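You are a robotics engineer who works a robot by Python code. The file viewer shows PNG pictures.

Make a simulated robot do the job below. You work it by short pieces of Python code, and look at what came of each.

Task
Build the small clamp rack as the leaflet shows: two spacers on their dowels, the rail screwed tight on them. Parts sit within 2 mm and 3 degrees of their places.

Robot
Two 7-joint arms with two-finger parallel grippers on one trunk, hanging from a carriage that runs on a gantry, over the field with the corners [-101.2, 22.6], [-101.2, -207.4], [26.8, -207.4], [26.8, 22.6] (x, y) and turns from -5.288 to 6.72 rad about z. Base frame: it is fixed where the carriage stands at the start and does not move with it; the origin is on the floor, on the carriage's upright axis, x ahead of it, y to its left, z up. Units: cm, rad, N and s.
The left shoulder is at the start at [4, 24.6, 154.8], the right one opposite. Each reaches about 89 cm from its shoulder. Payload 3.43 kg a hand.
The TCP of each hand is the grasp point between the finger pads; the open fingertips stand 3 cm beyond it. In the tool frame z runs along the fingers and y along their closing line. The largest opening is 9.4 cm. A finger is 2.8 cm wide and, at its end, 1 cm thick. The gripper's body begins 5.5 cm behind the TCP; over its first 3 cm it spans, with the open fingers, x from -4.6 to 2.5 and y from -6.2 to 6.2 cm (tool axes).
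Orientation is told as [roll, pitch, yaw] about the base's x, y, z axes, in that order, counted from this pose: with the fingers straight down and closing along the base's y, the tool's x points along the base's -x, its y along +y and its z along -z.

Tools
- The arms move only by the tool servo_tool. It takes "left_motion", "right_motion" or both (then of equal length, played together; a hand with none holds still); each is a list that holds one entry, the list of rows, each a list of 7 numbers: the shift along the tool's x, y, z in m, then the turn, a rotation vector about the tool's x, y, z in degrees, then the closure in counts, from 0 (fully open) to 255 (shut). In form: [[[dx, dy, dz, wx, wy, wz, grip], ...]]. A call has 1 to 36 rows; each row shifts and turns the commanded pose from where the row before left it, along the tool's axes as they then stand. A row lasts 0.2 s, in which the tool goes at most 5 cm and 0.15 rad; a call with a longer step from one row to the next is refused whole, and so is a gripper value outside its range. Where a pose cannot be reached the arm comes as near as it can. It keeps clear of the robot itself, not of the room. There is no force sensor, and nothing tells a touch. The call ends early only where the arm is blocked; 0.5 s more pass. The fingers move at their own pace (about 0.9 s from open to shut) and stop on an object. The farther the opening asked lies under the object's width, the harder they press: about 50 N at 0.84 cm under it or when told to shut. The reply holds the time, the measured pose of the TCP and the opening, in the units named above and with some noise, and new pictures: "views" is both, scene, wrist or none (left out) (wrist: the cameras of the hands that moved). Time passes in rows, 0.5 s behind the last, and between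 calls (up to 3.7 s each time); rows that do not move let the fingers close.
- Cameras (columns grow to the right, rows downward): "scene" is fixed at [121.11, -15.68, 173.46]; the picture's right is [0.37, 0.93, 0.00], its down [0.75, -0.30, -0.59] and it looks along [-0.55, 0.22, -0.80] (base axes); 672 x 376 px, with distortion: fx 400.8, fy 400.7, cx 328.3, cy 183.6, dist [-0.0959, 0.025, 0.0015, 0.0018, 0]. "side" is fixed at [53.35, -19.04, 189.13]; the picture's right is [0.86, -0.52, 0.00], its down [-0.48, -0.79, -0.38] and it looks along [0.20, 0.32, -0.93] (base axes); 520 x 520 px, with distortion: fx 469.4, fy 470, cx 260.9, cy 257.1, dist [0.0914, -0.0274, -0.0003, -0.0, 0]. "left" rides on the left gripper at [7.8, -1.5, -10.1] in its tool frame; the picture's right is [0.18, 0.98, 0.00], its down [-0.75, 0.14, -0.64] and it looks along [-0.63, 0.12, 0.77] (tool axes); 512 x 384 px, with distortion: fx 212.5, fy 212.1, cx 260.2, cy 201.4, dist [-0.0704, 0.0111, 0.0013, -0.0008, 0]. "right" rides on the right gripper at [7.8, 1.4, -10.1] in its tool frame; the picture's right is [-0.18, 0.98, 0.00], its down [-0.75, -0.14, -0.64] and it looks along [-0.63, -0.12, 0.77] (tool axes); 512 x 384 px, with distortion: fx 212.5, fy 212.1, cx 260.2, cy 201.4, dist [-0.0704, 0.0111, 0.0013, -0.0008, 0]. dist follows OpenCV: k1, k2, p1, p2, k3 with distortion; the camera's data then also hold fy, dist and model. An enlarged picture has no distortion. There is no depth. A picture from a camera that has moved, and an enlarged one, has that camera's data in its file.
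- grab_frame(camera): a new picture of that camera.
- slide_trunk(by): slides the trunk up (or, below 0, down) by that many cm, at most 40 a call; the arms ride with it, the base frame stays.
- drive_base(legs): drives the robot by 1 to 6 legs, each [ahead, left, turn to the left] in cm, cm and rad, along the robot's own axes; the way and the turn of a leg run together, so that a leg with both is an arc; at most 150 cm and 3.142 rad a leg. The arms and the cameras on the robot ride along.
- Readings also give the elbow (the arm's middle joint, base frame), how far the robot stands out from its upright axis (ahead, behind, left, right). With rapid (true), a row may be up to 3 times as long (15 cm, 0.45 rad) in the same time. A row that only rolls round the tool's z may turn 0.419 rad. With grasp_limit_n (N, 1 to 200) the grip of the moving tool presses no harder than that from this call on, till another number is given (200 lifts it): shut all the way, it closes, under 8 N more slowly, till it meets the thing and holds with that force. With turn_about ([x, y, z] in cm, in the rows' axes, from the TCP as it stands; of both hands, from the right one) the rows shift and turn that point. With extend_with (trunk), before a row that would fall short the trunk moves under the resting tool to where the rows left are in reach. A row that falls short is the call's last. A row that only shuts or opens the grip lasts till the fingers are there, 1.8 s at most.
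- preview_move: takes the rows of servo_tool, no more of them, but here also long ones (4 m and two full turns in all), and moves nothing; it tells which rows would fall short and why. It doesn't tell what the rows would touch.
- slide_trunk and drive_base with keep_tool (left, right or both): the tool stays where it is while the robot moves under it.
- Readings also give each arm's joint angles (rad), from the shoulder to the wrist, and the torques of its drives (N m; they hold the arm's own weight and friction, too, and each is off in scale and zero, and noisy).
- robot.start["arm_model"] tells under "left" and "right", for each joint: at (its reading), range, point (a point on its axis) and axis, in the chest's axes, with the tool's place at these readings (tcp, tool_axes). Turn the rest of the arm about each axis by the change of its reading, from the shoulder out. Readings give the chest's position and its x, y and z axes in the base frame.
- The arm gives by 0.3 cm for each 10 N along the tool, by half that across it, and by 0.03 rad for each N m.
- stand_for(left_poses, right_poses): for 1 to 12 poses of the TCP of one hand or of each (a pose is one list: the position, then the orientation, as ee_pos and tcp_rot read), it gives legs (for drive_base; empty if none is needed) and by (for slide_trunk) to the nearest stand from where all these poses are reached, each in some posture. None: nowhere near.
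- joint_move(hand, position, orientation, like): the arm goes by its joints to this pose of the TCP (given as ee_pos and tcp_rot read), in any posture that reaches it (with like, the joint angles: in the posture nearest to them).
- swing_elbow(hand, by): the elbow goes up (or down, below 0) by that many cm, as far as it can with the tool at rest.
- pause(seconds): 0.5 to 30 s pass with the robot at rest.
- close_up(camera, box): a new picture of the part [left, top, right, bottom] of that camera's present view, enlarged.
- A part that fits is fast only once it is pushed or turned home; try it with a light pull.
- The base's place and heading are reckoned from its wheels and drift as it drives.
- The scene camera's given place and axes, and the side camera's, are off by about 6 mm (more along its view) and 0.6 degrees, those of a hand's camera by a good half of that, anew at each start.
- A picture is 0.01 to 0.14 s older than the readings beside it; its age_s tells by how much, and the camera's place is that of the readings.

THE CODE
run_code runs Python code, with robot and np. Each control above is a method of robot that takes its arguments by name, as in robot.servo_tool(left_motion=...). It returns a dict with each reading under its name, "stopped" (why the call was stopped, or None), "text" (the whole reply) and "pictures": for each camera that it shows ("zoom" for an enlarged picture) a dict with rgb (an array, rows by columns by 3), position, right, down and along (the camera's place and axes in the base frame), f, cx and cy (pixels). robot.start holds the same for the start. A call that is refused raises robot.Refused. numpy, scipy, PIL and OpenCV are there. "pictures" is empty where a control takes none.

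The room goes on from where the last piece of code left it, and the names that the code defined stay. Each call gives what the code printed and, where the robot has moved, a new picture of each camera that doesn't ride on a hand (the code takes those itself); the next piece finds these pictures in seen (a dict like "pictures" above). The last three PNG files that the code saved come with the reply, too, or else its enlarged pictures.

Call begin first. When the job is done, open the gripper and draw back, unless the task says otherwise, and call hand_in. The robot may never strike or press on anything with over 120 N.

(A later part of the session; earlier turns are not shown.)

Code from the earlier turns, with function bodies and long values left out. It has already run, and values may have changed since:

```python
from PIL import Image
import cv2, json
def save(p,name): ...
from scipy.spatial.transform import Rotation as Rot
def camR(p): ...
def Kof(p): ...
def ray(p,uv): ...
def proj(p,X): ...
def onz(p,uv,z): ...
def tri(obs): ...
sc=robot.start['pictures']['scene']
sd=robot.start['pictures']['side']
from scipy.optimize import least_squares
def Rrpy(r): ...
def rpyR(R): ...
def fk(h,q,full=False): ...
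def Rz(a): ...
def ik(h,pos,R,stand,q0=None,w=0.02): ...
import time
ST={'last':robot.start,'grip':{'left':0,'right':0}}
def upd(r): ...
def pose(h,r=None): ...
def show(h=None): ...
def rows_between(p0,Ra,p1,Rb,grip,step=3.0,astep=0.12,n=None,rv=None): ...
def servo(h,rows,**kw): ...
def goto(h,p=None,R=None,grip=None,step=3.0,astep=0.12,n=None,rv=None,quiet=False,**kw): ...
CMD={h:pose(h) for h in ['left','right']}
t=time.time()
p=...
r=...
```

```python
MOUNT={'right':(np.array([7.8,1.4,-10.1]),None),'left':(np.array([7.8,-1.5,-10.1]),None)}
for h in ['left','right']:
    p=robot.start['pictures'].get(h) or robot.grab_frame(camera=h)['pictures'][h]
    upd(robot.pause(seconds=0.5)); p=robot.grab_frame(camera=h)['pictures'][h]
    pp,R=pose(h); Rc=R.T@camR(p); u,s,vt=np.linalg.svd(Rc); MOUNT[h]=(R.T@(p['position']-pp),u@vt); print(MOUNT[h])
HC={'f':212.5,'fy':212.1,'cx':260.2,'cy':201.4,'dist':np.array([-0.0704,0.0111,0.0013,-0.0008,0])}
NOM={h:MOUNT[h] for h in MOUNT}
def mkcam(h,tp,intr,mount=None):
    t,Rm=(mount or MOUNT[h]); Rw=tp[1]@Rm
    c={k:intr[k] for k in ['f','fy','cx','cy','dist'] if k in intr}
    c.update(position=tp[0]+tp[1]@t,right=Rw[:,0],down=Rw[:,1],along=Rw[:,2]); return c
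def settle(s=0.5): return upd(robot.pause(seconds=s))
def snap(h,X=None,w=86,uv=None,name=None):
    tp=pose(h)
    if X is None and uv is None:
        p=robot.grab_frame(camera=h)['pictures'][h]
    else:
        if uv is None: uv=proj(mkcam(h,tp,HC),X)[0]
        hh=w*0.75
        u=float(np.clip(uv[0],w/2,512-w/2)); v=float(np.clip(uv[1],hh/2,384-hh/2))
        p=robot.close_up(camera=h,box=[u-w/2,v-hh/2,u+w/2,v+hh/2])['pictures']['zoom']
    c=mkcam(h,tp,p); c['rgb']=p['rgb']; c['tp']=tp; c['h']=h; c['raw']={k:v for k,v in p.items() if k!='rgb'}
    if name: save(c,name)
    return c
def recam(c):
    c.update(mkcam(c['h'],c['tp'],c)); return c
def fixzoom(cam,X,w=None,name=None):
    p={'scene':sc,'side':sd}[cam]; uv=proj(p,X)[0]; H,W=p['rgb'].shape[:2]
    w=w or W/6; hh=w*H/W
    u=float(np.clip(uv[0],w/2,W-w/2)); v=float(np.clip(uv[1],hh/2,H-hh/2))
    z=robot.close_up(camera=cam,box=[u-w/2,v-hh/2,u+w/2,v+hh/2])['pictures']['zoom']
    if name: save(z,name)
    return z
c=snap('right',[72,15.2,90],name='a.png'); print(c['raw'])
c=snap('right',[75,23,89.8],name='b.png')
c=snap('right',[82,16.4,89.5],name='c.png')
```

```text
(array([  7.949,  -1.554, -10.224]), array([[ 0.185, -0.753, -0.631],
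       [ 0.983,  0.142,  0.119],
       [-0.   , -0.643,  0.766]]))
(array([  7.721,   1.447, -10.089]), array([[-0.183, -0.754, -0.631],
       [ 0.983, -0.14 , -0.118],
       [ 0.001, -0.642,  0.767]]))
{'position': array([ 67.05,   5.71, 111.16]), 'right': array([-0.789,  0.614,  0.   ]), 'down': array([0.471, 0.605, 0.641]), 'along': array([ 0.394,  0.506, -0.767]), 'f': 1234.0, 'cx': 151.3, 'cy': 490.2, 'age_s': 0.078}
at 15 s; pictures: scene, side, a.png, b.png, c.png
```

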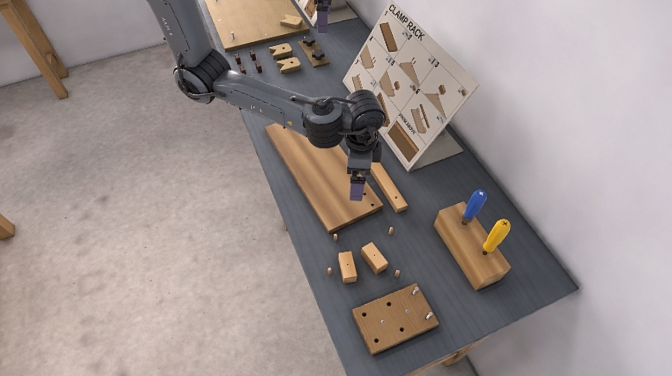

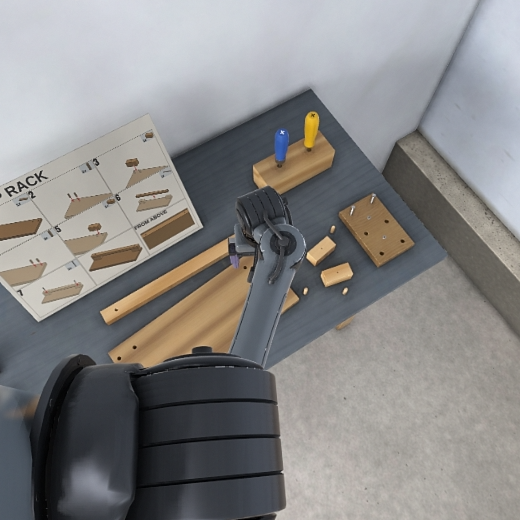

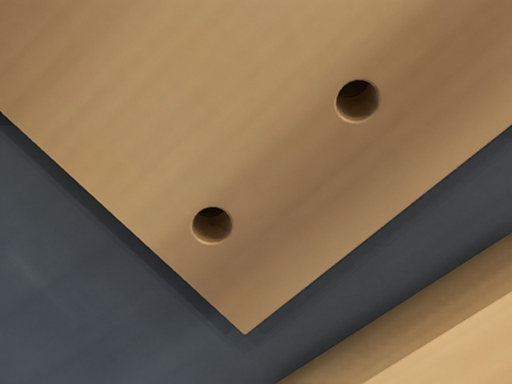

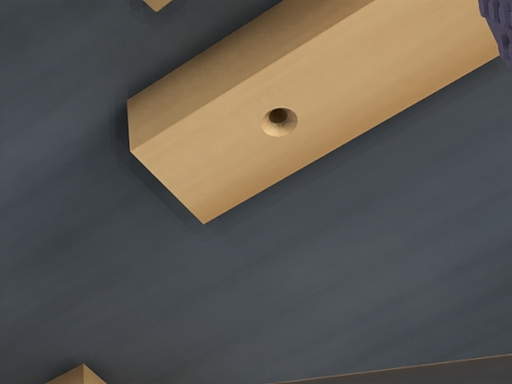

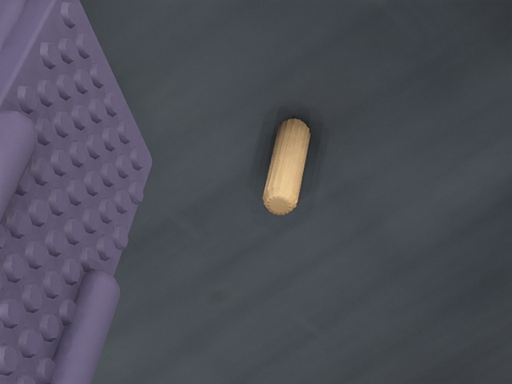

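```python
def yawof(R): return rpyR(R)[2]
YAW={'right':1.1,'left':1.095}
def go(h,p=None,yaw=None,grip=None,**kw):
    # vertical tool, unwrapped yaw
    if yaw is None: yaw=YAW[h]
    Ra=CMD[h][1]; Rb=Rrpy([0,0,yaw]); d=yaw-YAW[h]
    rv=None
    if abs(d)>2.5: rv=np.array([0,0,-d])
    r=goto(h,p,Rb,grip=grip,rv=rv,**kw); YAW[h]=yaw; return r
CAL=[]
Hc=np.array([72.1,15.3,90])
for yaw,z,dx,dy in [(1.1,97,1,0),(1.9,97,0,1),(2.7,101,2,-1),(3.5,97,1,0),(1.57,103,-3,0),(0.3,97,0,0),(-0.5,101,2,2),(-1.2,97,0,0),(0.1,104,-2,-2),(0.1,95.5,0,0.5)]:
    off=Rz(yaw)@np.array([dx,dy,0])
    go('right',[Hc[0]+off[0],Hc[1]+off[1],z],yaw,astep=0.14,quiet=True); settle()
    c=snap('right',Hc+[0.8,0.5,0],w=110); CAL.append(c)
    tp=c['tp']; print(yaw,tp[0],tp[1].T@(c['raw']['position']-tp[0]),Rot.from_matrix(camR(c).T@camR(c['raw'])).as_rotvec())
def mont(cs,name,cols=3,scale=1.0):
    ims=[c['rgb'] if isinstance(c,dict) else c for c in cs]
    if scale!=1: ims=[cv2.resize(i,None,fx=scale,fy=scale,interpolation=cv2.INTER_AREA if scale<1 else cv2.INTER_CUBIC) for i in ims]
    H=max(i.shape[0] for i in ims);W=max(i.shape[1] for i in ims); rws=-(-len(ims)//cols)
    M=np.zeros((H*rws,W*cols,3),np.uint8)
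    for k,i in enumerate(ims): M[k//cols*H:k//cols*H+i.shape[0],k%cols*W:k%cols*W+i.shape[1]]=i
    Image.fromarray(M).save(name)
mont(CAL,'a.png',4,0.6)
```

```text
1.1 [72.46 16.12 96.9 ] [  7.752   1.42  -10.169] [-0.001  0.    -0.   ]
1.9 [71.16 14.87 96.98] [  7.697   1.463 -10.162] [-0.001 -0.     0.   ]
2.7 [ 70.68  17.01 100.94] [  7.783   1.481 -10.104] [-0.003  0.     0.003]
3.5 [71.04 14.87 96.97] [ 7.789  1.492 -9.996] [-0.001  0.001  0.001]
1.57 [ 72.09  12.18 102.92] [  7.828   1.539 -10.047] [0.001 0.002 0.002]
0.3 [72.04 15.17 96.95] [  7.714   1.49  -10.165] [0.001 0.001 0.001]
-0.5 [ 74.83  16.03 100.95] [  7.832   1.482 -10.144] [-0.002  0.002 -0.   ]
-1.2 [72.05 15.29 97.07] [ 7.604  1.41  -9.933] [-0.     0.001  0.001]
0.1 [ 70.17  13.05 104.1 ] [  7.56    1.42  -10.091] [-0.004 -0.001  0.002]
0.1 [72.   15.77 95.57] [  7.784   1.392 -10.131] [-0.002 -0.     0.001]
at 38 s; pictures: scene, side, a.png
```

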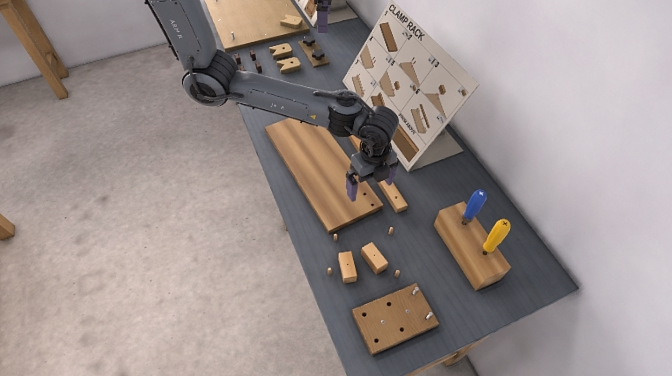

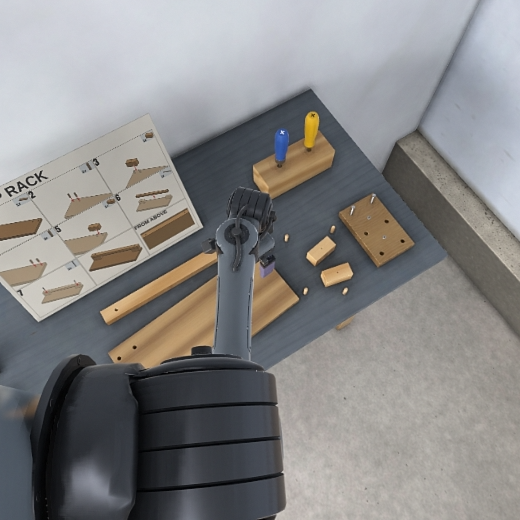

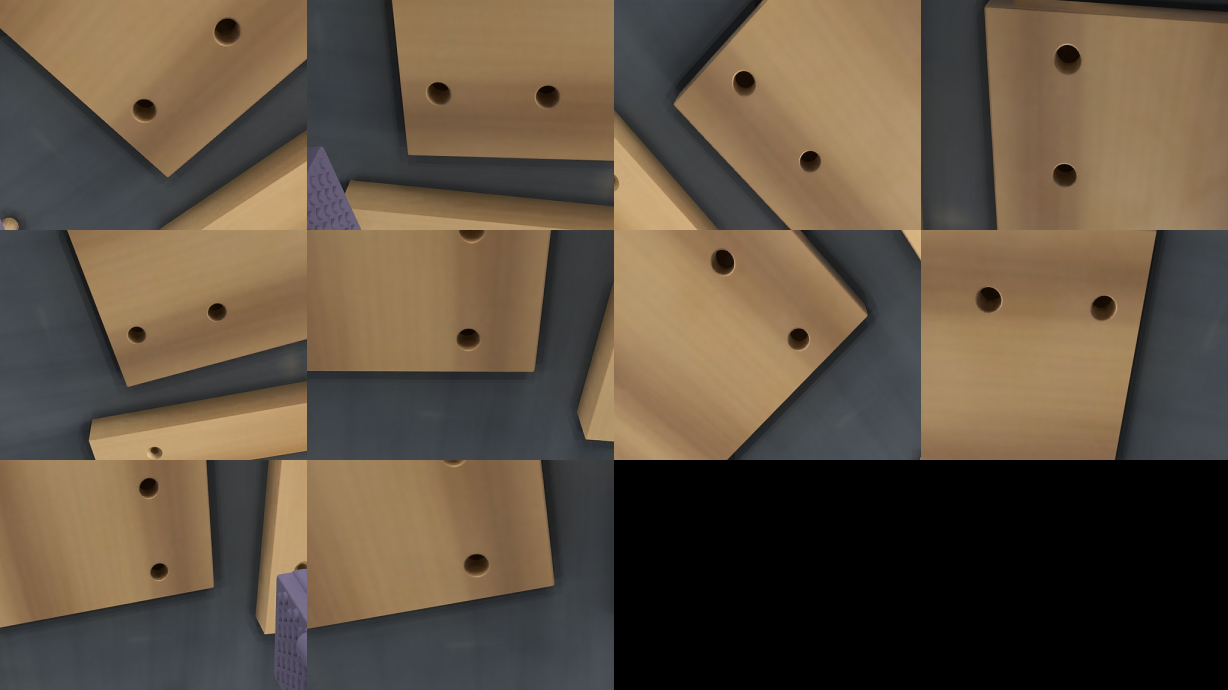

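```python
from scipy.ndimage import map_coordinates, gaussian_filter
def gray(c,s=0.8): return gaussian_filter(c['rgb'].astype(float).mean(2),s)
def fit_hole(c,uv0,rpx,draw=None):
    g=gray(c); ctr=np.array(uv0,float)
    ang=np.linspace(0,2*np.pi,72,endpoint=False); rr=np.arange(0.5*rpx,1.6*rpx,0.25)
    for it in range(3):
        pts=[]
        for a in ang:
            xs=ctr[0]+rr*np.cos(a); ys=ctr[1]+rr*np.sin(a)
            v=map_coordinates(g,[ys,xs],order=1,mode='nearest'); d=np.gradient(v)
            out=np.median(v[-8:]); 
            # outermost strong rise
            m=d.max(); idx=[i for i in range(1,len(d)-1) if d[i]>=d[i-1] and d[i]>=d[i+1] and d[i]>0.55*m]
            if not idx: continue
            k=idx[-1]; pts.append((xs[k],ys[k]))
        pts=np.array(pts,np.float32); keep=np.ones(len(pts),bool)
        for j in range(5):
            (ex,ey),(a1,a2),th=cv2.fitEllipse(pts[keep]); t=np.radians(th)
            q=(pts-[ex,ey])@np.array([[np.cos(t),-np.sin(t)],[np.sin(t),np.cos(t)]]); res=(np.hypot(q[:,0]/(a1/2),q[:,1]/(a2/2))-1)*(a1+a2)/4
            keep=np.abs(res)<max(0.5,2*np.median(np.abs(res)))
        ctr=np.array([ex,ey])
    if draw is not None: cv2.ellipse(draw,((ex,ey),(a1,a2),th),(255,0,0),1)
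    return ctr,(a1,a2),float(np.std(res[keep])),int(keep.sum())
def dark_near(c,uv,rad,rpx):
    g=gaussian_filter(c['rgb'].astype(float).mean(2),rpx*0.6); g2=gaussian_filter(c['rgb'].astype(float).mean(2),rpx*1.6)
    yy,xx=np.mgrid[:g.shape[0],:g.shape[1]]; s=np.where(np.hypot(xx-uv[0],yy-uv[1])<rad,g-g2,1e9); k=np.unravel_index(s.argmin(),s.shape); return np.array([k[1],k[0]],float)
def rawcam(c):
    d=dict(c['raw']); d['rgb']=c['rgb']; return d
G={'h3':np.array([70.5,14.9,90]),'h4':np.array([73.7,15.4,90])}
man={'h3':[(227,31),(547-307,96),(810-614,161),(1064-921,175),(217,312-230),None,(722-614,262-230),(988-921,299-230),(148,487-460),None],
'h4':[(144,110),(438-307,93),(744-614,83),(1068-921,59),(137,334-230),(468-307,339-230),(798-614,339-230),(1103-921,307-230),(159,571-460),(476-307,565-460)]}
OBS=[];ims=[]
for i,c in enumerate(CAL):
    im=c['rgb'].copy()
    for k in man:
        if man[k][i] is None: continue
        rpx=0.42*c['f']/np.dot(G[k]-c['position'],c['along'])
        ctr,ax,sd_,n=fit_hole(c,np.array(man[k][i])/0.6,rpx,im); OBS.append((i,k,ctr)); print(i,k,ctr,np.array(ax)/rpx*0.42,sd_,n)
        u,v=ctr.astype(int); ims.append(cv2.resize(np.pad(im,((40,40),(40,40),(0,0)))[v:v+80,u:u+80],None,fx=2.5,fy=2.5,interpolation=cv2.INTER_CUBIC))
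mont(ims,'a.png',6)
def tp_from_cam(c):
    t,Rm=NOMX[c['h']]; Rc=camR(c['raw']); u,s,vt=np.linalg.svd(Rc); R=(u@vt)@Rm.T; return c['raw']['position']-R@t,R
NOMX={}
for h,s in [('right',1),('left',-1)]:
    tt=np.mean([c['tp'][1].T@(c['raw']['position']-c['tp'][0]) for c in CAL],0); Rm=Rot.from_matrix([c['tp'][1].T@camR(c['raw']) for c in CAL]).mean().as_matrix()
    if s<0: S=np.diag([1,-1,1.]); tt=S@tt; Rm=S@Rm@np.diag([-1,1,1.])
    NOMX[h]=(tt,Rm); print(NOMX[h])
def bundle(tps,obs,cams,G,h='right'):
    ks=list(G)
    def f(x):
        m=(NOMX[h][0]+x[:3],Rot.from_rotvec(x[3:6]).as_matrix()@NOMX[h][1]); out=[]
        for i,k,uv in obs:
            c=mkcam(h,tps[i],cams[i],m); X=x[6+3*ks.index(k):9+3*ks.index(k)]
            out+=list((proj(c,X)[0]-uv)*np.dot(X-c['position'],c['along'])/c['f'])
        return np.r_[out,x[:3]*0.03/0.3,x[3:6]*0.03/0.006]
    s=least_squares(f,np.r_[np.zeros(6),np.concatenate([G[k] for k in ks])]); return s
for nm,tps in [('tcp',[c['tp'] for c in CAL]),('cam',[tp_from_cam(c) for c in CAL])]:
    s=bundle(tps,OBS,CAL,G); print(nm,s.x,'rms',np.sqrt(np.mean(s.fun[:-6]**2))); print(s.fun[:-6].reshape(-1,2).T)
```

```text
0 h3 [378.682  51.954] [0.731 0.793] 0.2024910168598796 53
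0 h4 [240.256 183.467] [0.685 0.75 ] 0.21021318471480954 65
1 h3 [400.775 160.706] [0.699 0.75 ] 0.1953023370399823 52
1 h4 [219.485 155.208] [0.677 0.775] 0.19598133579515603 64
2 h3 [326.802 268.793] [0.765 0.779] 0.19112935831798583 61
2 h4 [216.722 139.076] [0.751 0.869] 0.23255199349676334 60
3 h3 [238.978 292.242] [0.747 0.778] 0.20061370830480127 68
3 h4 [244.119  99.608] [0.781 0.866] 0.23670264113869785 60
4 h3 [361.477 136.287] [0.716 0.77 ] 0.2082731743852697 64
4 h4 [227.717 174.418] [0.698 0.773] 0.22609674146657885 67
5 h4 [268.335 181.536] [0.684 0.759] 0.21654026050338668 68
6 h3 [180.215  53.139] [0.789 0.907] 0.2238757081061512 60
6 h4 [306.919 181.621] [0.784 0.799] 0.2016630875751017 63
7 h3 [111.739 115.896] [0.797 0.83 ] 0.22311883025972257 62
7 h4 [303.085 130.017] [0.753 0.844] 0.19178298225289508 54
8 h3 [247.652  46.22 ] [0.769 0.834] 0.21502196440280455 68
8 h4 [264.813 185.652] [0.727 0.798] 0.20002491443741735 69
9 h4 [281.948 174.553] [0.675 0.765] 0.20812595984143734 66
(array([  7.734,   1.459, -10.094]), array([[-0.184, -0.753, -0.632],
       [ 0.983, -0.141, -0.118],
       [-0.   , -0.643,  0.766]]))
(array([  7.734,  -1.459, -10.094]), array([[ 0.184, -0.753, -0.632],
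       [ 0.983,  0.141,  0.118],
       [ 0.   , -0.643,  0.766]]))
tcp [ 0.036  0.032  0.021  0.004 -0.006  0.005 69.999 15.854 87.695 73.85  16.26  87.709] rms 0.03752516621731685
[[-0.019 -0.02   0.042  0.048 -0.002  0.001 -0.008 -0.007  0.04   0.023  0.029 -0.049 -0.045  0.004 -0.026 -0.014 -0.021  0.022]
 [ 0.048  0.044  0.017  0.014  0.033  0.018 -0.078 -0.069 -0.053 -0.059  0.02  -0.046 -0.029  0.012  0.017  0.067  0.067 -0.022]]
cam [-0.014  0.147 -0.103  0.013 -0.002 -0.007 70.014 15.784 87.775 73.857 16.254 87.776] rms 0.058729053428985274
[[-0.017  0.004  0.014  0.03   0.05   0.041  0.005 -0.009 -0.081 -0.084 -0.065 -0.021 -0.033  0.011  0.01   0.038  0.057  0.052]
 [ 0.031  0.012 -0.087 -0.098  0.014  0.012 -0.001  0.     0.126  0.117  0.046  0.057  0.048 -0.     0.001 -0.137 -0.129 -0.011]]
at 38 s; pictures: a.png
```

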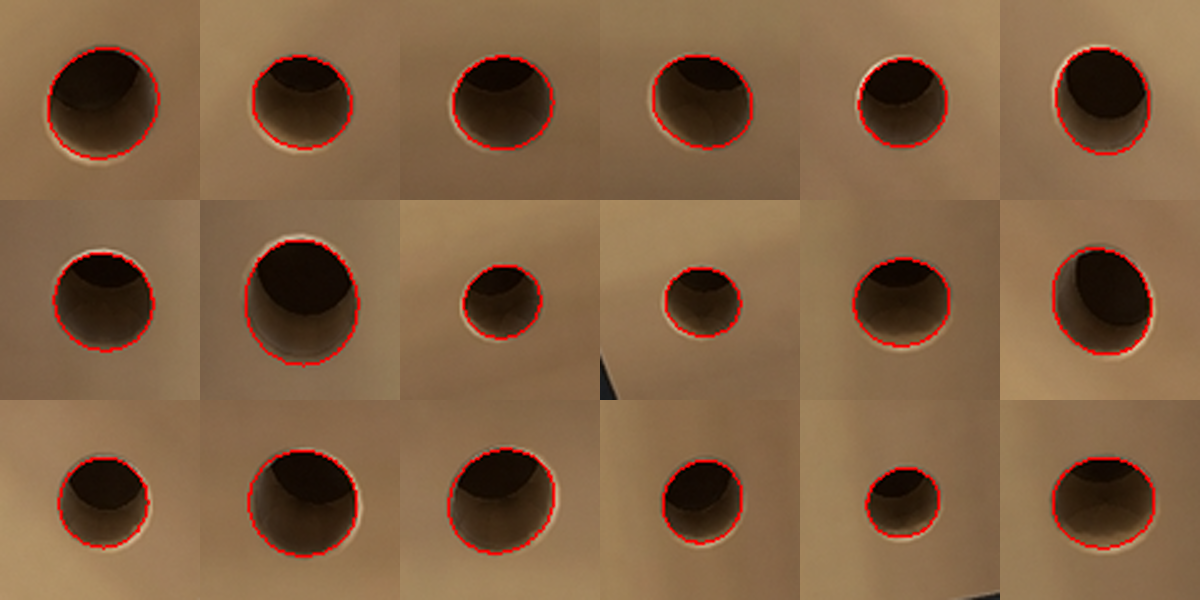

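```python
cm=[]
for yaw,z,dx,dy in [(1.1,97,1,0),(1.9,97,0,1),(2.7,101,2,-1),(3.5,97,1,0),(1.57,103,-3,0),(0.3,97,0,0),(-0.5,101,2,2),(-1.2,97,0,0),(0.1,104,-2,-2),(0.1,95.5,0,0.5)]:
    off=Rz(yaw)@np.array([dx,dy,0]); cm.append((np.array([Hc[0]+off[0],Hc[1]+off[1],z]),Rrpy([0,0,yaw])))
def blend(tps,w):
    w=np.array(w,float)/np.sum(w); return sum(wi*t[0] for wi,t in zip(w,tps)),Rot.from_matrix([t[1] for t in tps]).mean(w).as_matrix()
for i,c in enumerate(CAL):
    a=c['tp'];b=tp_from_cam(c); print(a[0]-cm[i][0],1000*Rot.from_matrix(a[1]@cm[i][1].T).as_rotvec(),'|',b[0]-cm[i][0],1000*Rot.from_matrix(b[1]@cm[i][1].T).as_rotvec())
for w in [(1,0,0),(0,1,0),(0,0,1),(1,1,0),(1,1,1),(1,0,1),(1,1,3),(2,1,3)]:
    tps=[blend([c['tp'],tp_from_cam(c),cm[i]],w) for i,c in enumerate(CAL)]
    s=bundle(tps,OBS,CAL,G); print(w,s.x,'rms',np.sqrt(np.mean(s.fun[:-6]**2)).round(4))
```

```text
[-0.094 -0.071 -0.1  ] [ 0.456  0.89  -6.   ] | [-0.066 -0.112 -0.03 ] [-0.583  0.418 -5.328]
[ 0.006 -0.107 -0.02 ] [-4.732 -1.614 -1.   ] | [-0.002 -0.075  0.045] [-4.957 -2.512 -0.804]
[-0.039 -0.049 -0.06 ] [ 2.713 -1.279  2.   ] | [-0.018 -0.077 -0.035] [3.06  0.727 0.534]
[-0.124 -0.079 -0.03 ] [-4.921 -3.973 -1.821] | [-0.06  -0.099 -0.127] [-5.052 -3.91  -1.041]
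[-0.008 -0.12  -0.08 ] [-2.    -2.     2.002] | [-0.105 -0.234 -0.144] [-3.917 -0.206  1.878]
[-0.06 -0.13 -0.05] [-0.591  1.911 -0.   ] | [-0.076 -0.092  0.   ] [-0.338  4.529 -0.002]
[ 0.016 -0.066 -0.05 ] [0.958 1.756 1.   ] | [-0.04   0.009  0.008] [0.68  0.774 2.684]
[-0.05 -0.01  0.07] [-0.722  1.865 -3.   ] | [-0.049 -0.138 -0.099] [ 0.317  2.008 -2.74 ]
[-0.14 -0.06  0.1 ] [ 0.897  1.093 -4.   ] | [ 0.069 -0.108  0.122] [-0.284 -2.086 -5.758]
[-0.05  -0.028  0.07 ] [ 0.897  1.093 -4.   ] | [-0.087 -0.108  0.111] [ 0.185  0.553 -4.243]
(1, 0, 0) [ 0.036  0.032  0.021  0.004 -0.006  0.005 69.999 15.854 87.695 73.85  16.26  87.709] rms 0.0375
(0, 1, 0) [-0.014  0.147 -0.103  0.013 -0.002 -0.007 70.014 15.784 87.775 73.857 16.254 87.776] rms 0.0587
(0, 0, 1) [-0.198  0.012  0.     0.003  0.001  0.006 70.071 15.916 88.048 73.855 16.321 88.041] rms 0.0366
(1, 1, 0) [ 0.012  0.09   0.016  0.008 -0.004 -0.001 70.006 15.819 87.672 73.854 16.257 87.68 ] rms 0.0263
(1, 1, 1) [-0.056  0.065  0.048  0.007 -0.002  0.001 70.027 15.851 87.758 73.855 16.278 87.76 ] rms 0.0208
(1, 0, 1) [-0.08   0.022  0.045  0.003 -0.003  0.005 70.035 15.885 87.834 73.853 16.29  87.837] rms 0.0307
(1, 1, 3) [-0.112  0.044  0.046  0.005 -0.001  0.003 70.045 15.877 87.855 73.855 16.295 87.854] rms 0.0239
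(2, 1, 3) [-0.087  0.042  0.051  0.005 -0.002  0.003 70.037 15.873 87.818 73.854 16.29  87.819] rms 0.0232
at 38 s; pictures: none, as the robot has not moved
```

```python
tps=[blend([c['tp'],tp_from_cam(c),cm[i]],(1,1,1)) for i,c in enumerate(CAL)]
s=bundle(tps,OBS,CAL,G)
MOUNT['right']=(NOMX['right'][0]+s.x[:3],Rot.from_rotvec(s.x[3:6]).as_matrix()@NOMX['right'][1]); MOUNT['left']=NOMX['left']
G['h3']=s.x[6:9];G['h4']=s.x[9:12]
for i,c in enumerate(CAL): c['tpr']=c['tp']; c['cmd']=cm[i]; c['tp']=tps[i]; recam(c)
def snap(h,X=None,w=86,uv=None,name=None,wts=(1,1,1)):
    tp=pose(h)
    if X is None and uv is None:
        p=robot.grab_frame(camera=h)['pictures'][h]
    else:
        if uv is None: uv=proj(mkcam(h,tp,HC),X)[0]
        hh=w*0.75
        u=float(np.clip(uv[0],w/2,512-w/2)); v=float(np.clip(uv[1],hh/2,384-hh/2))
        p=robot.close_up(camera=h,box=[u-w/2,v-hh/2,u+w/2,v+hh/2])['pictures']['zoom']
    c=mkcam(h,tp,p); c['rgb']=p['rgb']; c['tpr']=tp; c['h']=h; c['raw']={k:v for k,v in p.items() if k!='rgb'}
    c['cmd']=(CMD[h][0].copy(),CMD[h][1].copy()); c['q']=np.array(ST['last'][h+'_joint angles'])
    c['tp']=blend([tp,tp_from_cam(c),c['cmd']],wts); recam(c)
    if name: save(c,name)
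    return c
go('right',[74,13,101],0.1,quiet=True)
SV=[]
for p,yaw in [([86,7,101],0.1),([86,7,101],1.57),([86,7,101],3.1)]:
    go('right',p,yaw,astep=0.14); settle(); SV.append(snap('right',[86,7,88],w=240))
for c,n in zip(SV,'abc'): Image.fromarray(cv2.resize(c['rgb'],None,fx=2,fy=2,interpolation=cv2.INTER_CUBIC)).save(n+'.png')
```

```text
right at [ 85.95   6.91 101.09] err [-0.05 -0.09  0.09] rot err [ 0.003  0.001 -0.004] w 9.4
right at [ 85.93   7.02 100.93] err [-0.07  0.02 -0.07] rot err [ 0.001 -0.006 -0.003] w 9.4
right at [ 85.99   6.99 101.1 ] err [-0.01 -0.01  0.1 ] rot err [0.002 0.002 0.004] w 9.4
at 47 s; pictures: scene, side, a.png, b.png, c.png
```

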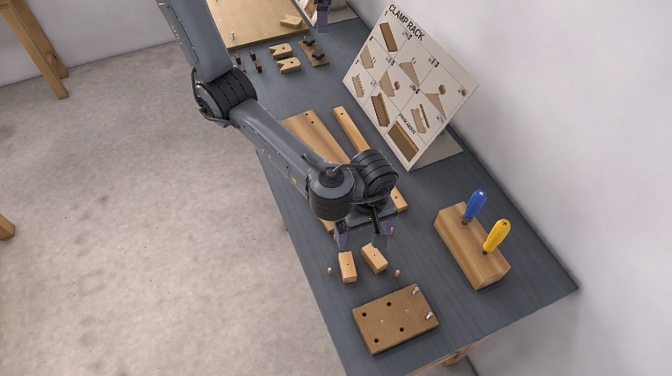

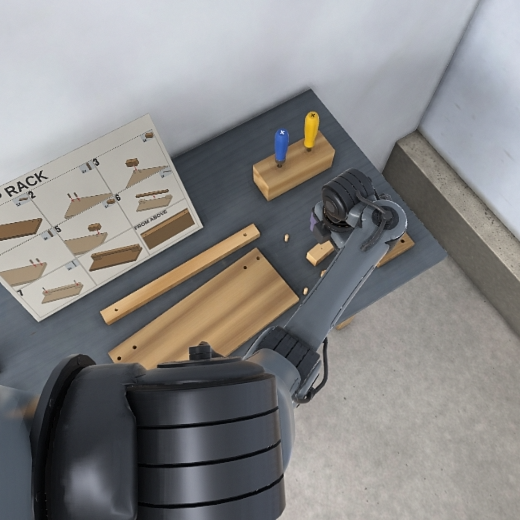

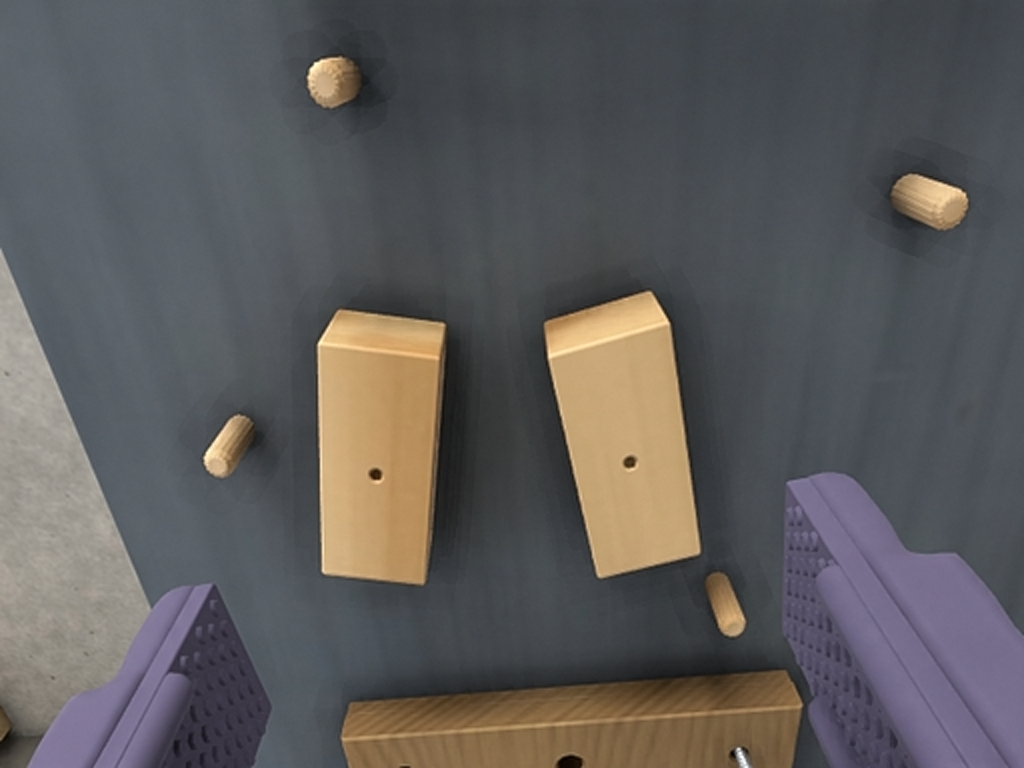

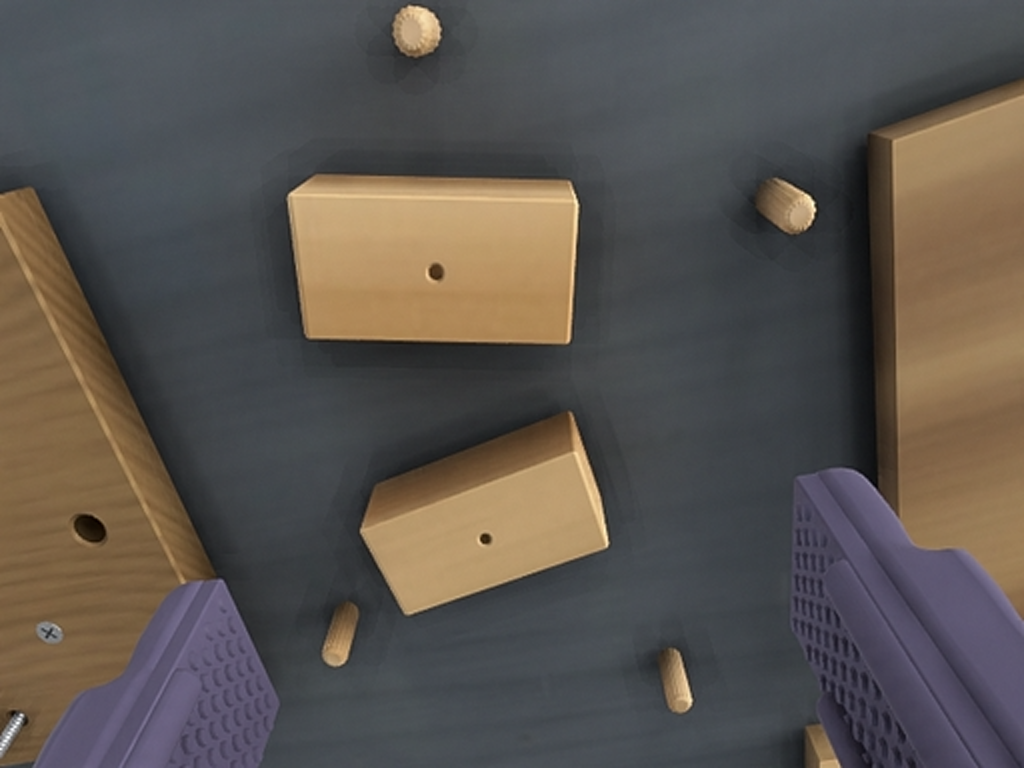

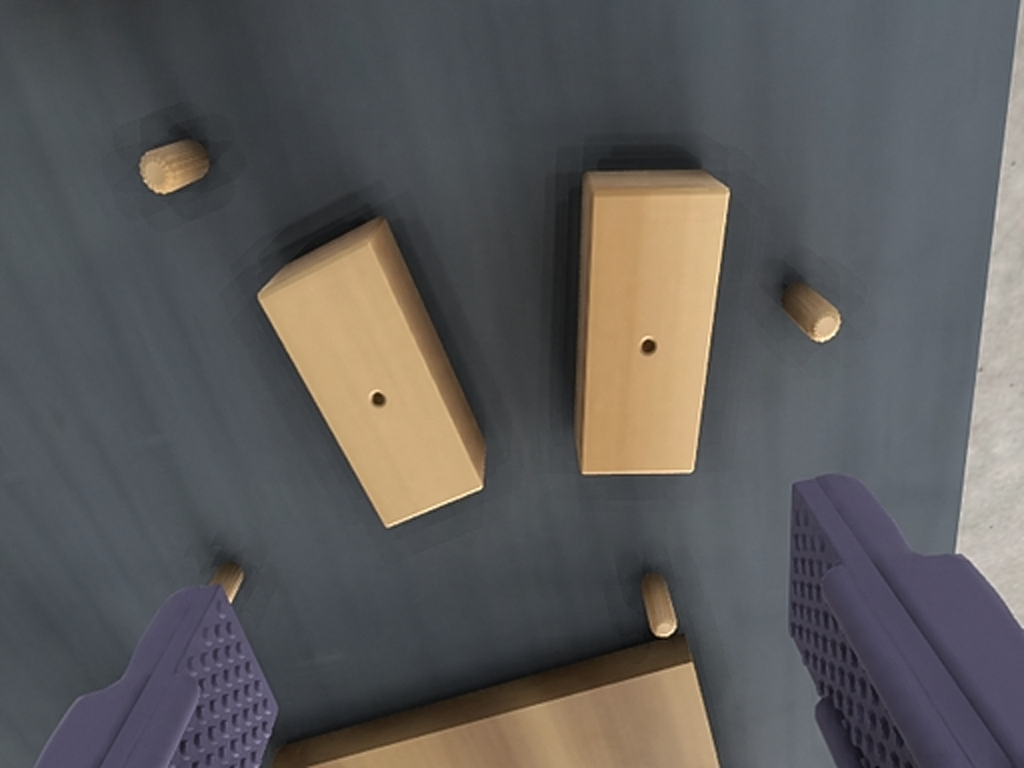

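```python
def u2(uv,s=2): return (np.array(uv,float)+0.5)/s-0.5
P={'d4':[(324,84),(799,216),(664,628)],'d1':[(953,211),(680,704),None],'d3':[(217,464),(414,31),(826,327)],'d2':[(733,627),(334,657),(153,176)],
'spA':[(375.5,474),(435,272),(648,345.5)],'spB':[(630,462.5),(485.5,539),(378,399)],
'A1':[(318,345),(579,200),(695,473)],'A2':[(440,359),(572,344),(582,474)],'A3':[(425,584),(305,339),(591,195)],'A4':[(322,575),(288,197),(730,190)],
'B1':[(549,359),(576,451),(484,488)],'B2':[(671,323),(609,546),(387,528)],'B3':[(701,553),(406,615),(258,297)],'B4':[(598,578),(360,531),(371,241)],
'A1b':[(339,310),(571,181),None],'A4b':[None,(316,174),(706,170)],'B1b':[(544,323),(570,411),(487,447)],'B4b':[None,(376,484),(386,216)]}
for k,l in P.items():
    X,e=tri([(c,u2(uv)) for c,uv in zip(SV,l) if uv is not None]); G[k]=X; print(k,X,e)
for n in 'AB':
    print([np.linalg.norm(G[n+str(i)]-G[n+str(i%4+1)]).round(2) for i in range(1,5)],np.mean([G[n+str(i)] for i in range(1,5)],0))
```

```text
d4 [78.776  3.752 88.921] [0.037, 0.026, 0.019]
d1 [82.258 17.362 88.785] [0.002, 0.002]
d3 [86.483 -0.981 88.907] [0.014, 0.028, 0.02]
d2 [92.971 13.405 88.865] [0.046, 0.022, 0.068]
spA [87.085  3.278 89.066] [0.021, 0.016, 0.007]
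spB [87.347 10.124 89.089] [0.014, 0.013, 0.01]
A1 [83.654  2.48  89.221] [0.029, 0.037, 0.028]
A2 [84.248  5.412 89.146] [0.031, 0.058, 0.032]
A3 [90.509  4.114 89.137] [0.019, 0.037, 0.026]
A4 [89.894  1.189 89.23 ] [0.024, 0.041, 0.029]
B1 [84.488  8.071 89.166] [0.029, 0.026, 0.011]
B2 [83.94  11.027 89.102] [0.043, 0.032, 0.012]
B3 [90.229 12.166 89.056] [0.012, 0.016, 0.015]
B4 [90.737  9.182 89.154] [0.023, 0.029, 0.04]
A1b [83.65   2.521 86.   ] [0.004, 0.004]
A4b [89.889  1.155 85.901] [0.04, 0.04]
B1b [84.459  8.071 86.123] [0.016, 0.025, 0.01]
B4b [90.743  9.203 85.941] [0.036, 0.036]
[np.float64(2.99), np.float64(6.39), np.float64(2.99), np.float64(6.37)] [87.077  3.299 89.184]
[np.float64(3.01), np.float64(6.39), np.float64(3.03), np.float64(6.35)] [87.349 10.112 89.119]
at 47 s; pictures: none, as the robot has not moved
```

```python
def pv(h,p,yaw):
    p0,Ra=CMD[h]; rows=rows_between(p0,Ra,np.array(p,float),Rrpy([0,0,yaw]),ST['grip'][h],rv=np.array([0,0,-(yaw-YAW[h])]))
    return robot.preview_move(**{h+'_motion':[rows[:36]]})['text']
go('right',[66,10,99],1.6,astep=0.14)
print(pv('right',[39,11.5,97],1.6))
go('right',[39,11.5,97],1.6); show('right')
settle(); L=[snap('right',[38.8,12,87.8],w=130)]
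for p,yaw in [([39,12,96],3.2),([39,12,96],0.8)]:
    go('right',p,yaw,astep=0.14); settle(); L.append(snap('right',[38.8,12,87.8],w=130)); show('right')
mont(L,'a.png',3)
```

```text
right at [65.86 10.01 98.98] err [-0.14  0.01 -0.02] rot err [ 0.002  0.002 -0.003] w 9.4
every row is in reach
right at [39.16 11.43 97.01] err [ 0.16 -0.07  0.01] rot err [ 0.002  0.002 -0.001] w 9.4
right [39.16, 11.43, 97.01] [0.002, -0.002, 1.599] w 9.4 q [-0.175, 0.192, -0.792, 1.77, -0.168, -1.51, 0.475] tq [3.06, -4.62, -1.35, 9.41, 0.06, 0.11, -0.09]
t 52.1 chest [26.15, -8.97, 154.83] base [26.15, -9.1, 1.095]
right at [39.01 12.   96.  ] err [0.01 0.   0.  ] rot err [-0.003  0.004  0.001] w 9.4
right [39.03, 12.0, 96.0] [0.004, -0.006, -3.086] w 9.4 q [-0.059, 0.166, -0.728, 1.656, -0.925, -1.459, -0.442] tq [5.37, -5.0, -0.76, 9.0, 0.17, -0.04, 0.0]
t 56.0 chest [26.16, -8.98, 154.83] base [26.15, -9.1, 1.095]
right at [39.02 11.98 96.02] err [ 0.02 -0.02  0.02] rot err [-0.     0.003 -0.005] w 9.4
right [39.02, 12.0, 96.02] [0.0, -0.002, 0.799] w 9.4 q [-0.171, 0.166, -0.862, 1.726, 0.262, -1.485, 0.908] tq [3.84, -4.17, -1.55, 9.49, 0.09, 0.02, -0.09]
t 60.4 chest [26.16, -8.98, 154.83] base [26.15, -9.1, 1.095]
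at 60 s; pictures: scene, side, a.png
```

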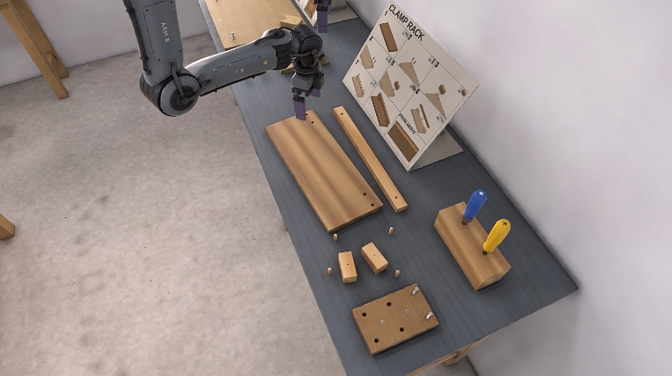

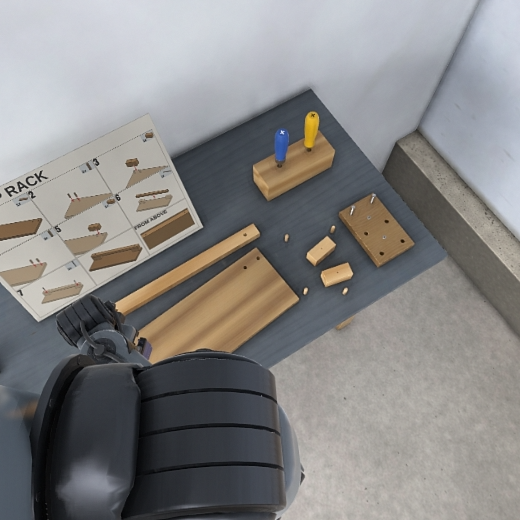

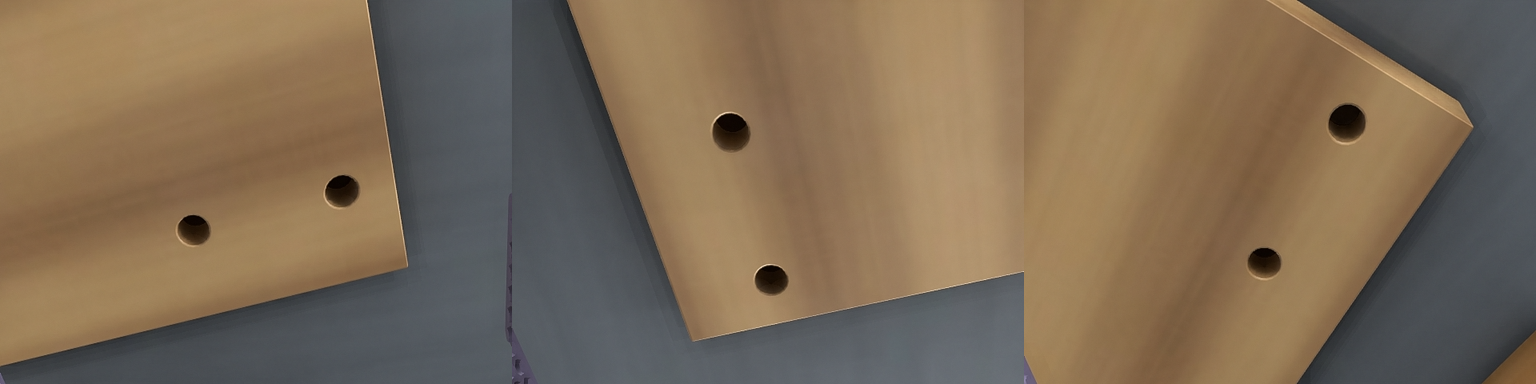

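```python
ml={'h1':[(342,191),(771-512,280),(1347-1024,123)],'h2':[(193,230),(731-512,132),(1264-1024,263)]}
OL=[]
for k in ml:
    ob=[]
    for i,(c,uv) in enumerate(zip(L,ml[k])):
        ctr,ax,sd_,n=fit_hole(c,uv,17.5); ob.append((c,ctr)); OL.append((len(CAL)+i,k,ctr))
    G[k],e=tri(ob); print(k,G[k],e,[onz(c,uv,87.76)[:2] for c,uv in ob])
print(tri([(L[0],(408,267)),(L[1],(693-512,341)),(L[2],(1473-1024,127))]))
print(np.linalg.norm(G['h1']-G['h2']),np.linalg.norm(G['h1']-G['h4']),np.arctan2(*(G['h4']-G['h1'])[[1,0]]))
go('right',[60,10,98],1.2,quiet=True)
go('right',[78.8,3.75,96],1.2,grip=233); settle(1.0); show('right')
c=snap('right',name='a.png')
tp=c['tp']; F1=snap('right',tp[0]+tp[1]@[0,0,2.0],w=110,name='b.png')
z=fixzoom('scene',tp[0]+[0,0,-2],name='c.png')
```

```text
h1 [36.592 12.222 87.767] [0.019, 0.008, 0.014] [array([36.611, 12.221]), array([36.579, 12.22 ]), array([36.581, 12.229])]
h2 [40.419 12.649 87.79 ] [0.02, 0.008, 0.016] [array([40.443, 12.665]), array([40.402, 12.646]), array([40.416, 12.66 ])]
(array([35.033, 14.546, 87.814]), [0.014, 0.017, 0.015])
3.850470675206871 37.482625739742865 0.10843813977252023
right at [78.85  3.9  96.11] err [0.05 0.15 0.11] rot err [-0.001  0.001  0.001] w 0.84
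right [78.68, 3.84, 96.19] [-0.002, 0.004, 1.201] w 0.84 q [-0.093, -0.019, 0.524, 1.592, -0.368, -1.497, -0.262] tq [7.14, 3.82, -1.39, 9.26, 0.15, 0.01, -0.05]
t 65.3 chest [26.16, -8.98, 154.83] base [26.15, -9.1, 1.095]
at 65 s; pictures: scene, side, a.png, b.png, c.png
```

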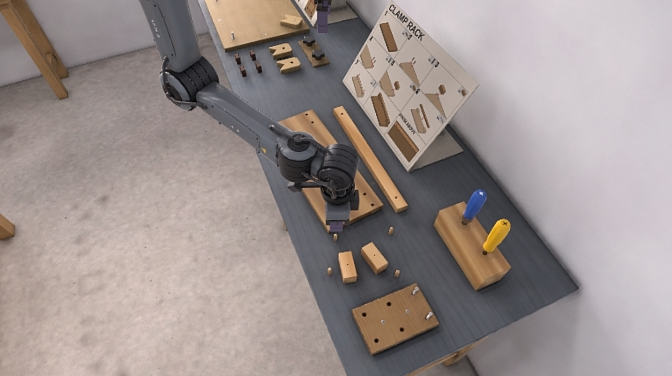

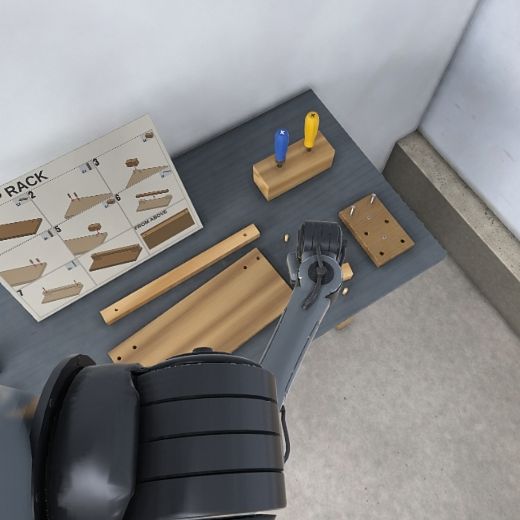

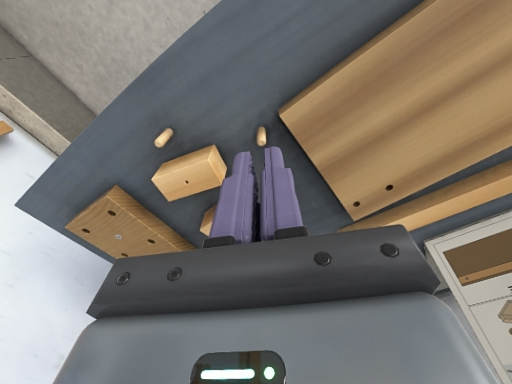

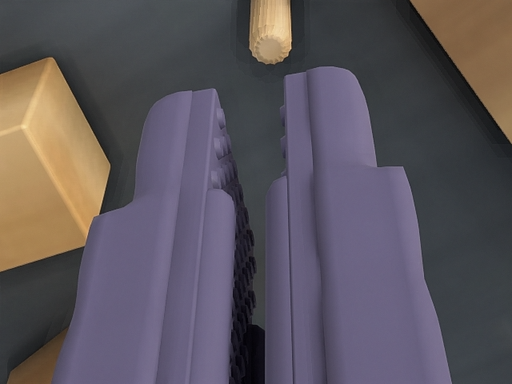

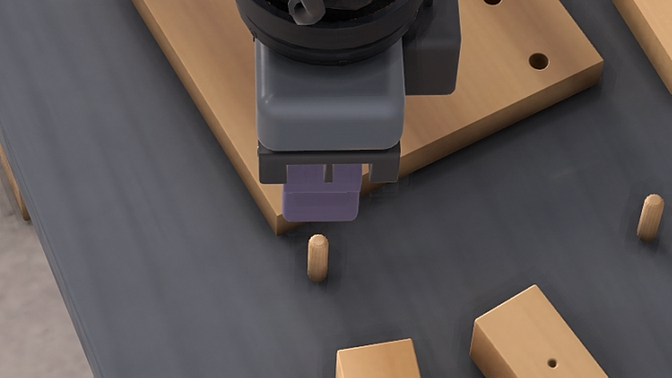

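```python
ALL=CAL+L; OB2=OBS+OL
GG={k:G[k] for k in ['h1','h2','h3','h4']}
s=bundle([c['tp'] for c in ALL],OB2,ALL,GG); print(s.x,np.sqrt(np.mean(s.fun[:-6]**2)))
MOUNT['right']=(NOMX['right'][0]+s.x[:3],Rot.from_rotvec(s.x[3:6]).as_matrix()@NOMX['right'][1])
for i,k in enumerate(GG): G[k]=s.x[6+3*i:9+3*i]
def toolcam(c): return mkcam(c['h'],(np.zeros(3),np.eye(3)),c)
def onplane(p,uv,ax,val):
    o,v=ray(p,uv); return o+v*(val-o[ax])/v[ax]
tc=toolcam(recam(F1))
for uv in [(216,88),(285,74)]: print(onplane(tc,uv,2,3.0),onplane(tc,uv,0,1.4))
for uv in [(213,190),(284,177)]: print(onplane(tc,uv,0,1.4))
print(onz(F1,(270.5,49),88.95),G['d4'])
c=SV[0];recam(c)
print(onplane(toolcam(c),u2((786,482)),1,4.7),onplane(toolcam(c),u2((216,585)),1,-4.7),onplane(toolcam(c),u2((785,637)),1,4.7),onplane(toolcam(c),u2((271,700)),1,-4.7))
```

```text
[-0.056  0.06   0.049  0.007 -0.002  0.001 36.592 12.222 87.766 40.418 12.649 87.789 70.027 15.851 87.756 73.854 16.279 87.759] 0.01884598418692792
[ 1.34  -0.472  3.   ] [ 1.4   -0.453  2.876]
[1.374 0.555 3.   ] [1.4   0.559 2.945]
[ 1.4   -0.368  0.141]
[1.4   0.518 0.182]
[78.759  3.859 88.95 ] [78.776  3.752 88.921]
[1.759 4.7   2.207] [ 1.447 -4.7    2.651] [-0.904  4.7    1.969] [-1.131 -4.7    2.73 ]
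at 65 s; pictures: none, as the robot has not moved
```

```python
ZT=85.95; ZB=87.77
def cnt(w): return float(np.clip(255*(1-w/9.42),0,255))
def circ(C,r,ax=(0,0,1),n=48):
    ax=np.array(ax,float); ax/=np.linalg.norm(ax); a=np.cross(ax,[1,0.01,0] if abs(ax[0])<0.9 else [0,1,0]); a/=np.linalg.norm(a); b=np.cross(ax,a)
    t=np.linspace(0,2*np.pi,n+1); return np.array(C)+r*(np.outer(np.cos(t),a)+np.outer(np.sin(t),b))
def overlay(c,curves,name=None,s=2,cols=None):
    im=cv2.resize(c['rgb'],None,fx=s,fy=s,interpolation=cv2.INTER_CUBIC)
    for i,cv in enumerate(curves):
        uv=(proj(c,np.array(cv,float))+0.5)*s-0.5
        col=cols[i] if cols else [(255,0,0),(0,255,0),(0,255,255),(255,255,0),(255,0,255)][i%5]
        if len(uv)==1: cv2.drawMarker(im,tuple(np.round(uv[0]).astype(int)),col,cv2.MARKER_CROSS,12,1)
        else: cv2.polylines(im,[np.round(uv*16).astype(np.int32)],False,col,1,cv2.LINE_AA,4)
    if name: Image.fromarray(im).save(name)
    return im
def T(c,v): return c['tp'][0]+np.array(v,float)@c['tp'][1].T
def invT(c,X): return (np.array(X,float)-c['tp'][0])@c['tp'][1]
go('right',[78.77,3.8,95],0.11,grip=cnt(2.0),quiet=True)
go('right',[78.77,3.8,92.5],step=1.0); settle(); show('right')
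c=snap('right',[78.77,3.8,88.3],w=86)
overlay(c,[circ([78.77,3.8,88.95],0.27),circ([78.77,3.8,86.05],0.4),T(c,[[0,0.04,1],[0,0.04,6.5]])],'a.png'); print(c['tp'][0])
```

```text
right at [78.78  3.79 92.55] err [ 0.01 -0.01  0.05] rot err [-0.004  0.001  0.002] w 2.04
right [78.75, 3.78, 92.57] [-0.004, 0.001, 0.112] w 2.04 q [-0.059, -0.058, 0.469, 1.48, 0.161, -1.401, 0.353] tq [7.57, 2.85, -1.58, 9.25, 0.16, 0.0, -0.04]
t 69.2 chest [26.16, -8.98, 154.83] base [26.15, -9.1, 1.095]
[78.78   3.776 92.535]
at 69 s; pictures: scene, side, a.png
```

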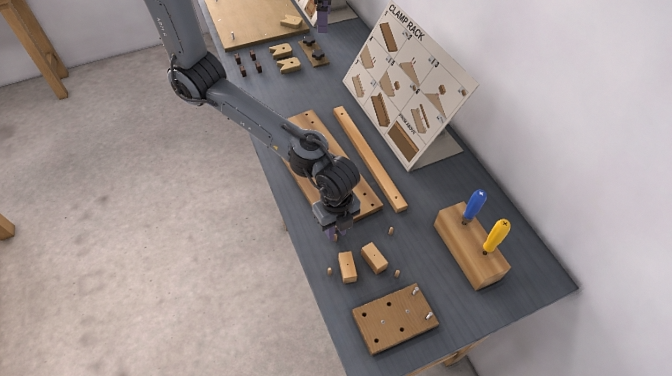

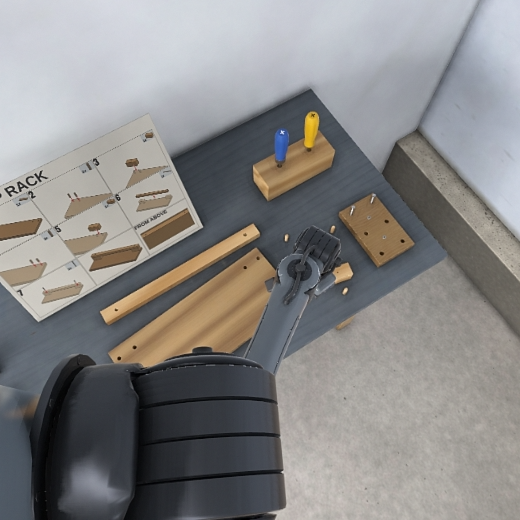

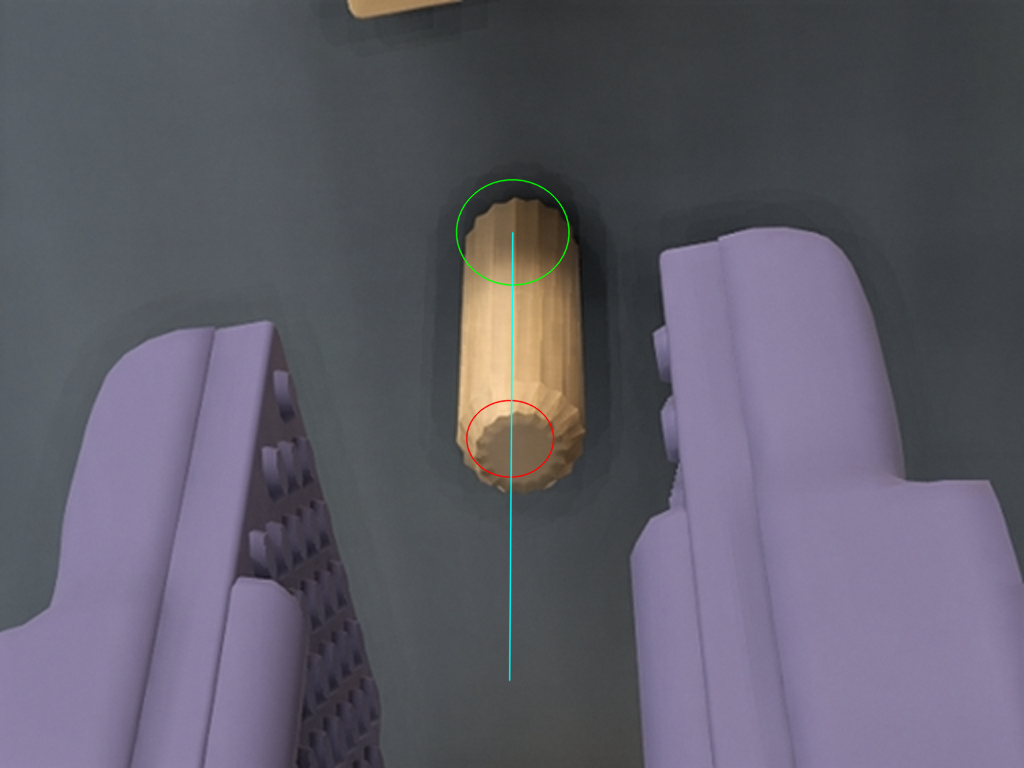

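```python
X=onz(c,u2((521,450)),88.95); print(X,invT(c,X))
go('right',[78.81,3.85,90.85],step=0.6); settle(); show('right')
c=snap('right',[78.8,3.85,87.6],w=86)
overlay(c,[circ(X,0.25),circ([X[0],X[1],86.15],0.4),T(c,[[0,0.04,1],[0,0.04,6.5]])],'a.png'); print(c['tp'][0])
z=fixzoom('scene',[78.8,3.85,90],name='b.png')
```

```text
[78.854  3.865 88.95 ] [-0.087  0.088  3.584]
right at [78.72  3.91 90.88] err [-0.09  0.06  0.03] rot err [-0.004  0.001  0.002] w 2.04
right [78.74, 3.9, 90.9] [-0.004, 0.001, 0.112] w 2.04 q [-0.038, -0.056, 0.48, 1.412, 0.155, -1.353, 0.351] tq [7.6, 3.0, -1.95, 9.38, 0.17, -0.02, -0.04]
t 70.6 chest [26.16, -8.98, 154.83] base [26.15, -9.1, 1.095]
[78.805  3.863 90.887]
at 71 s; pictures: scene, side, a.png, b.png
```

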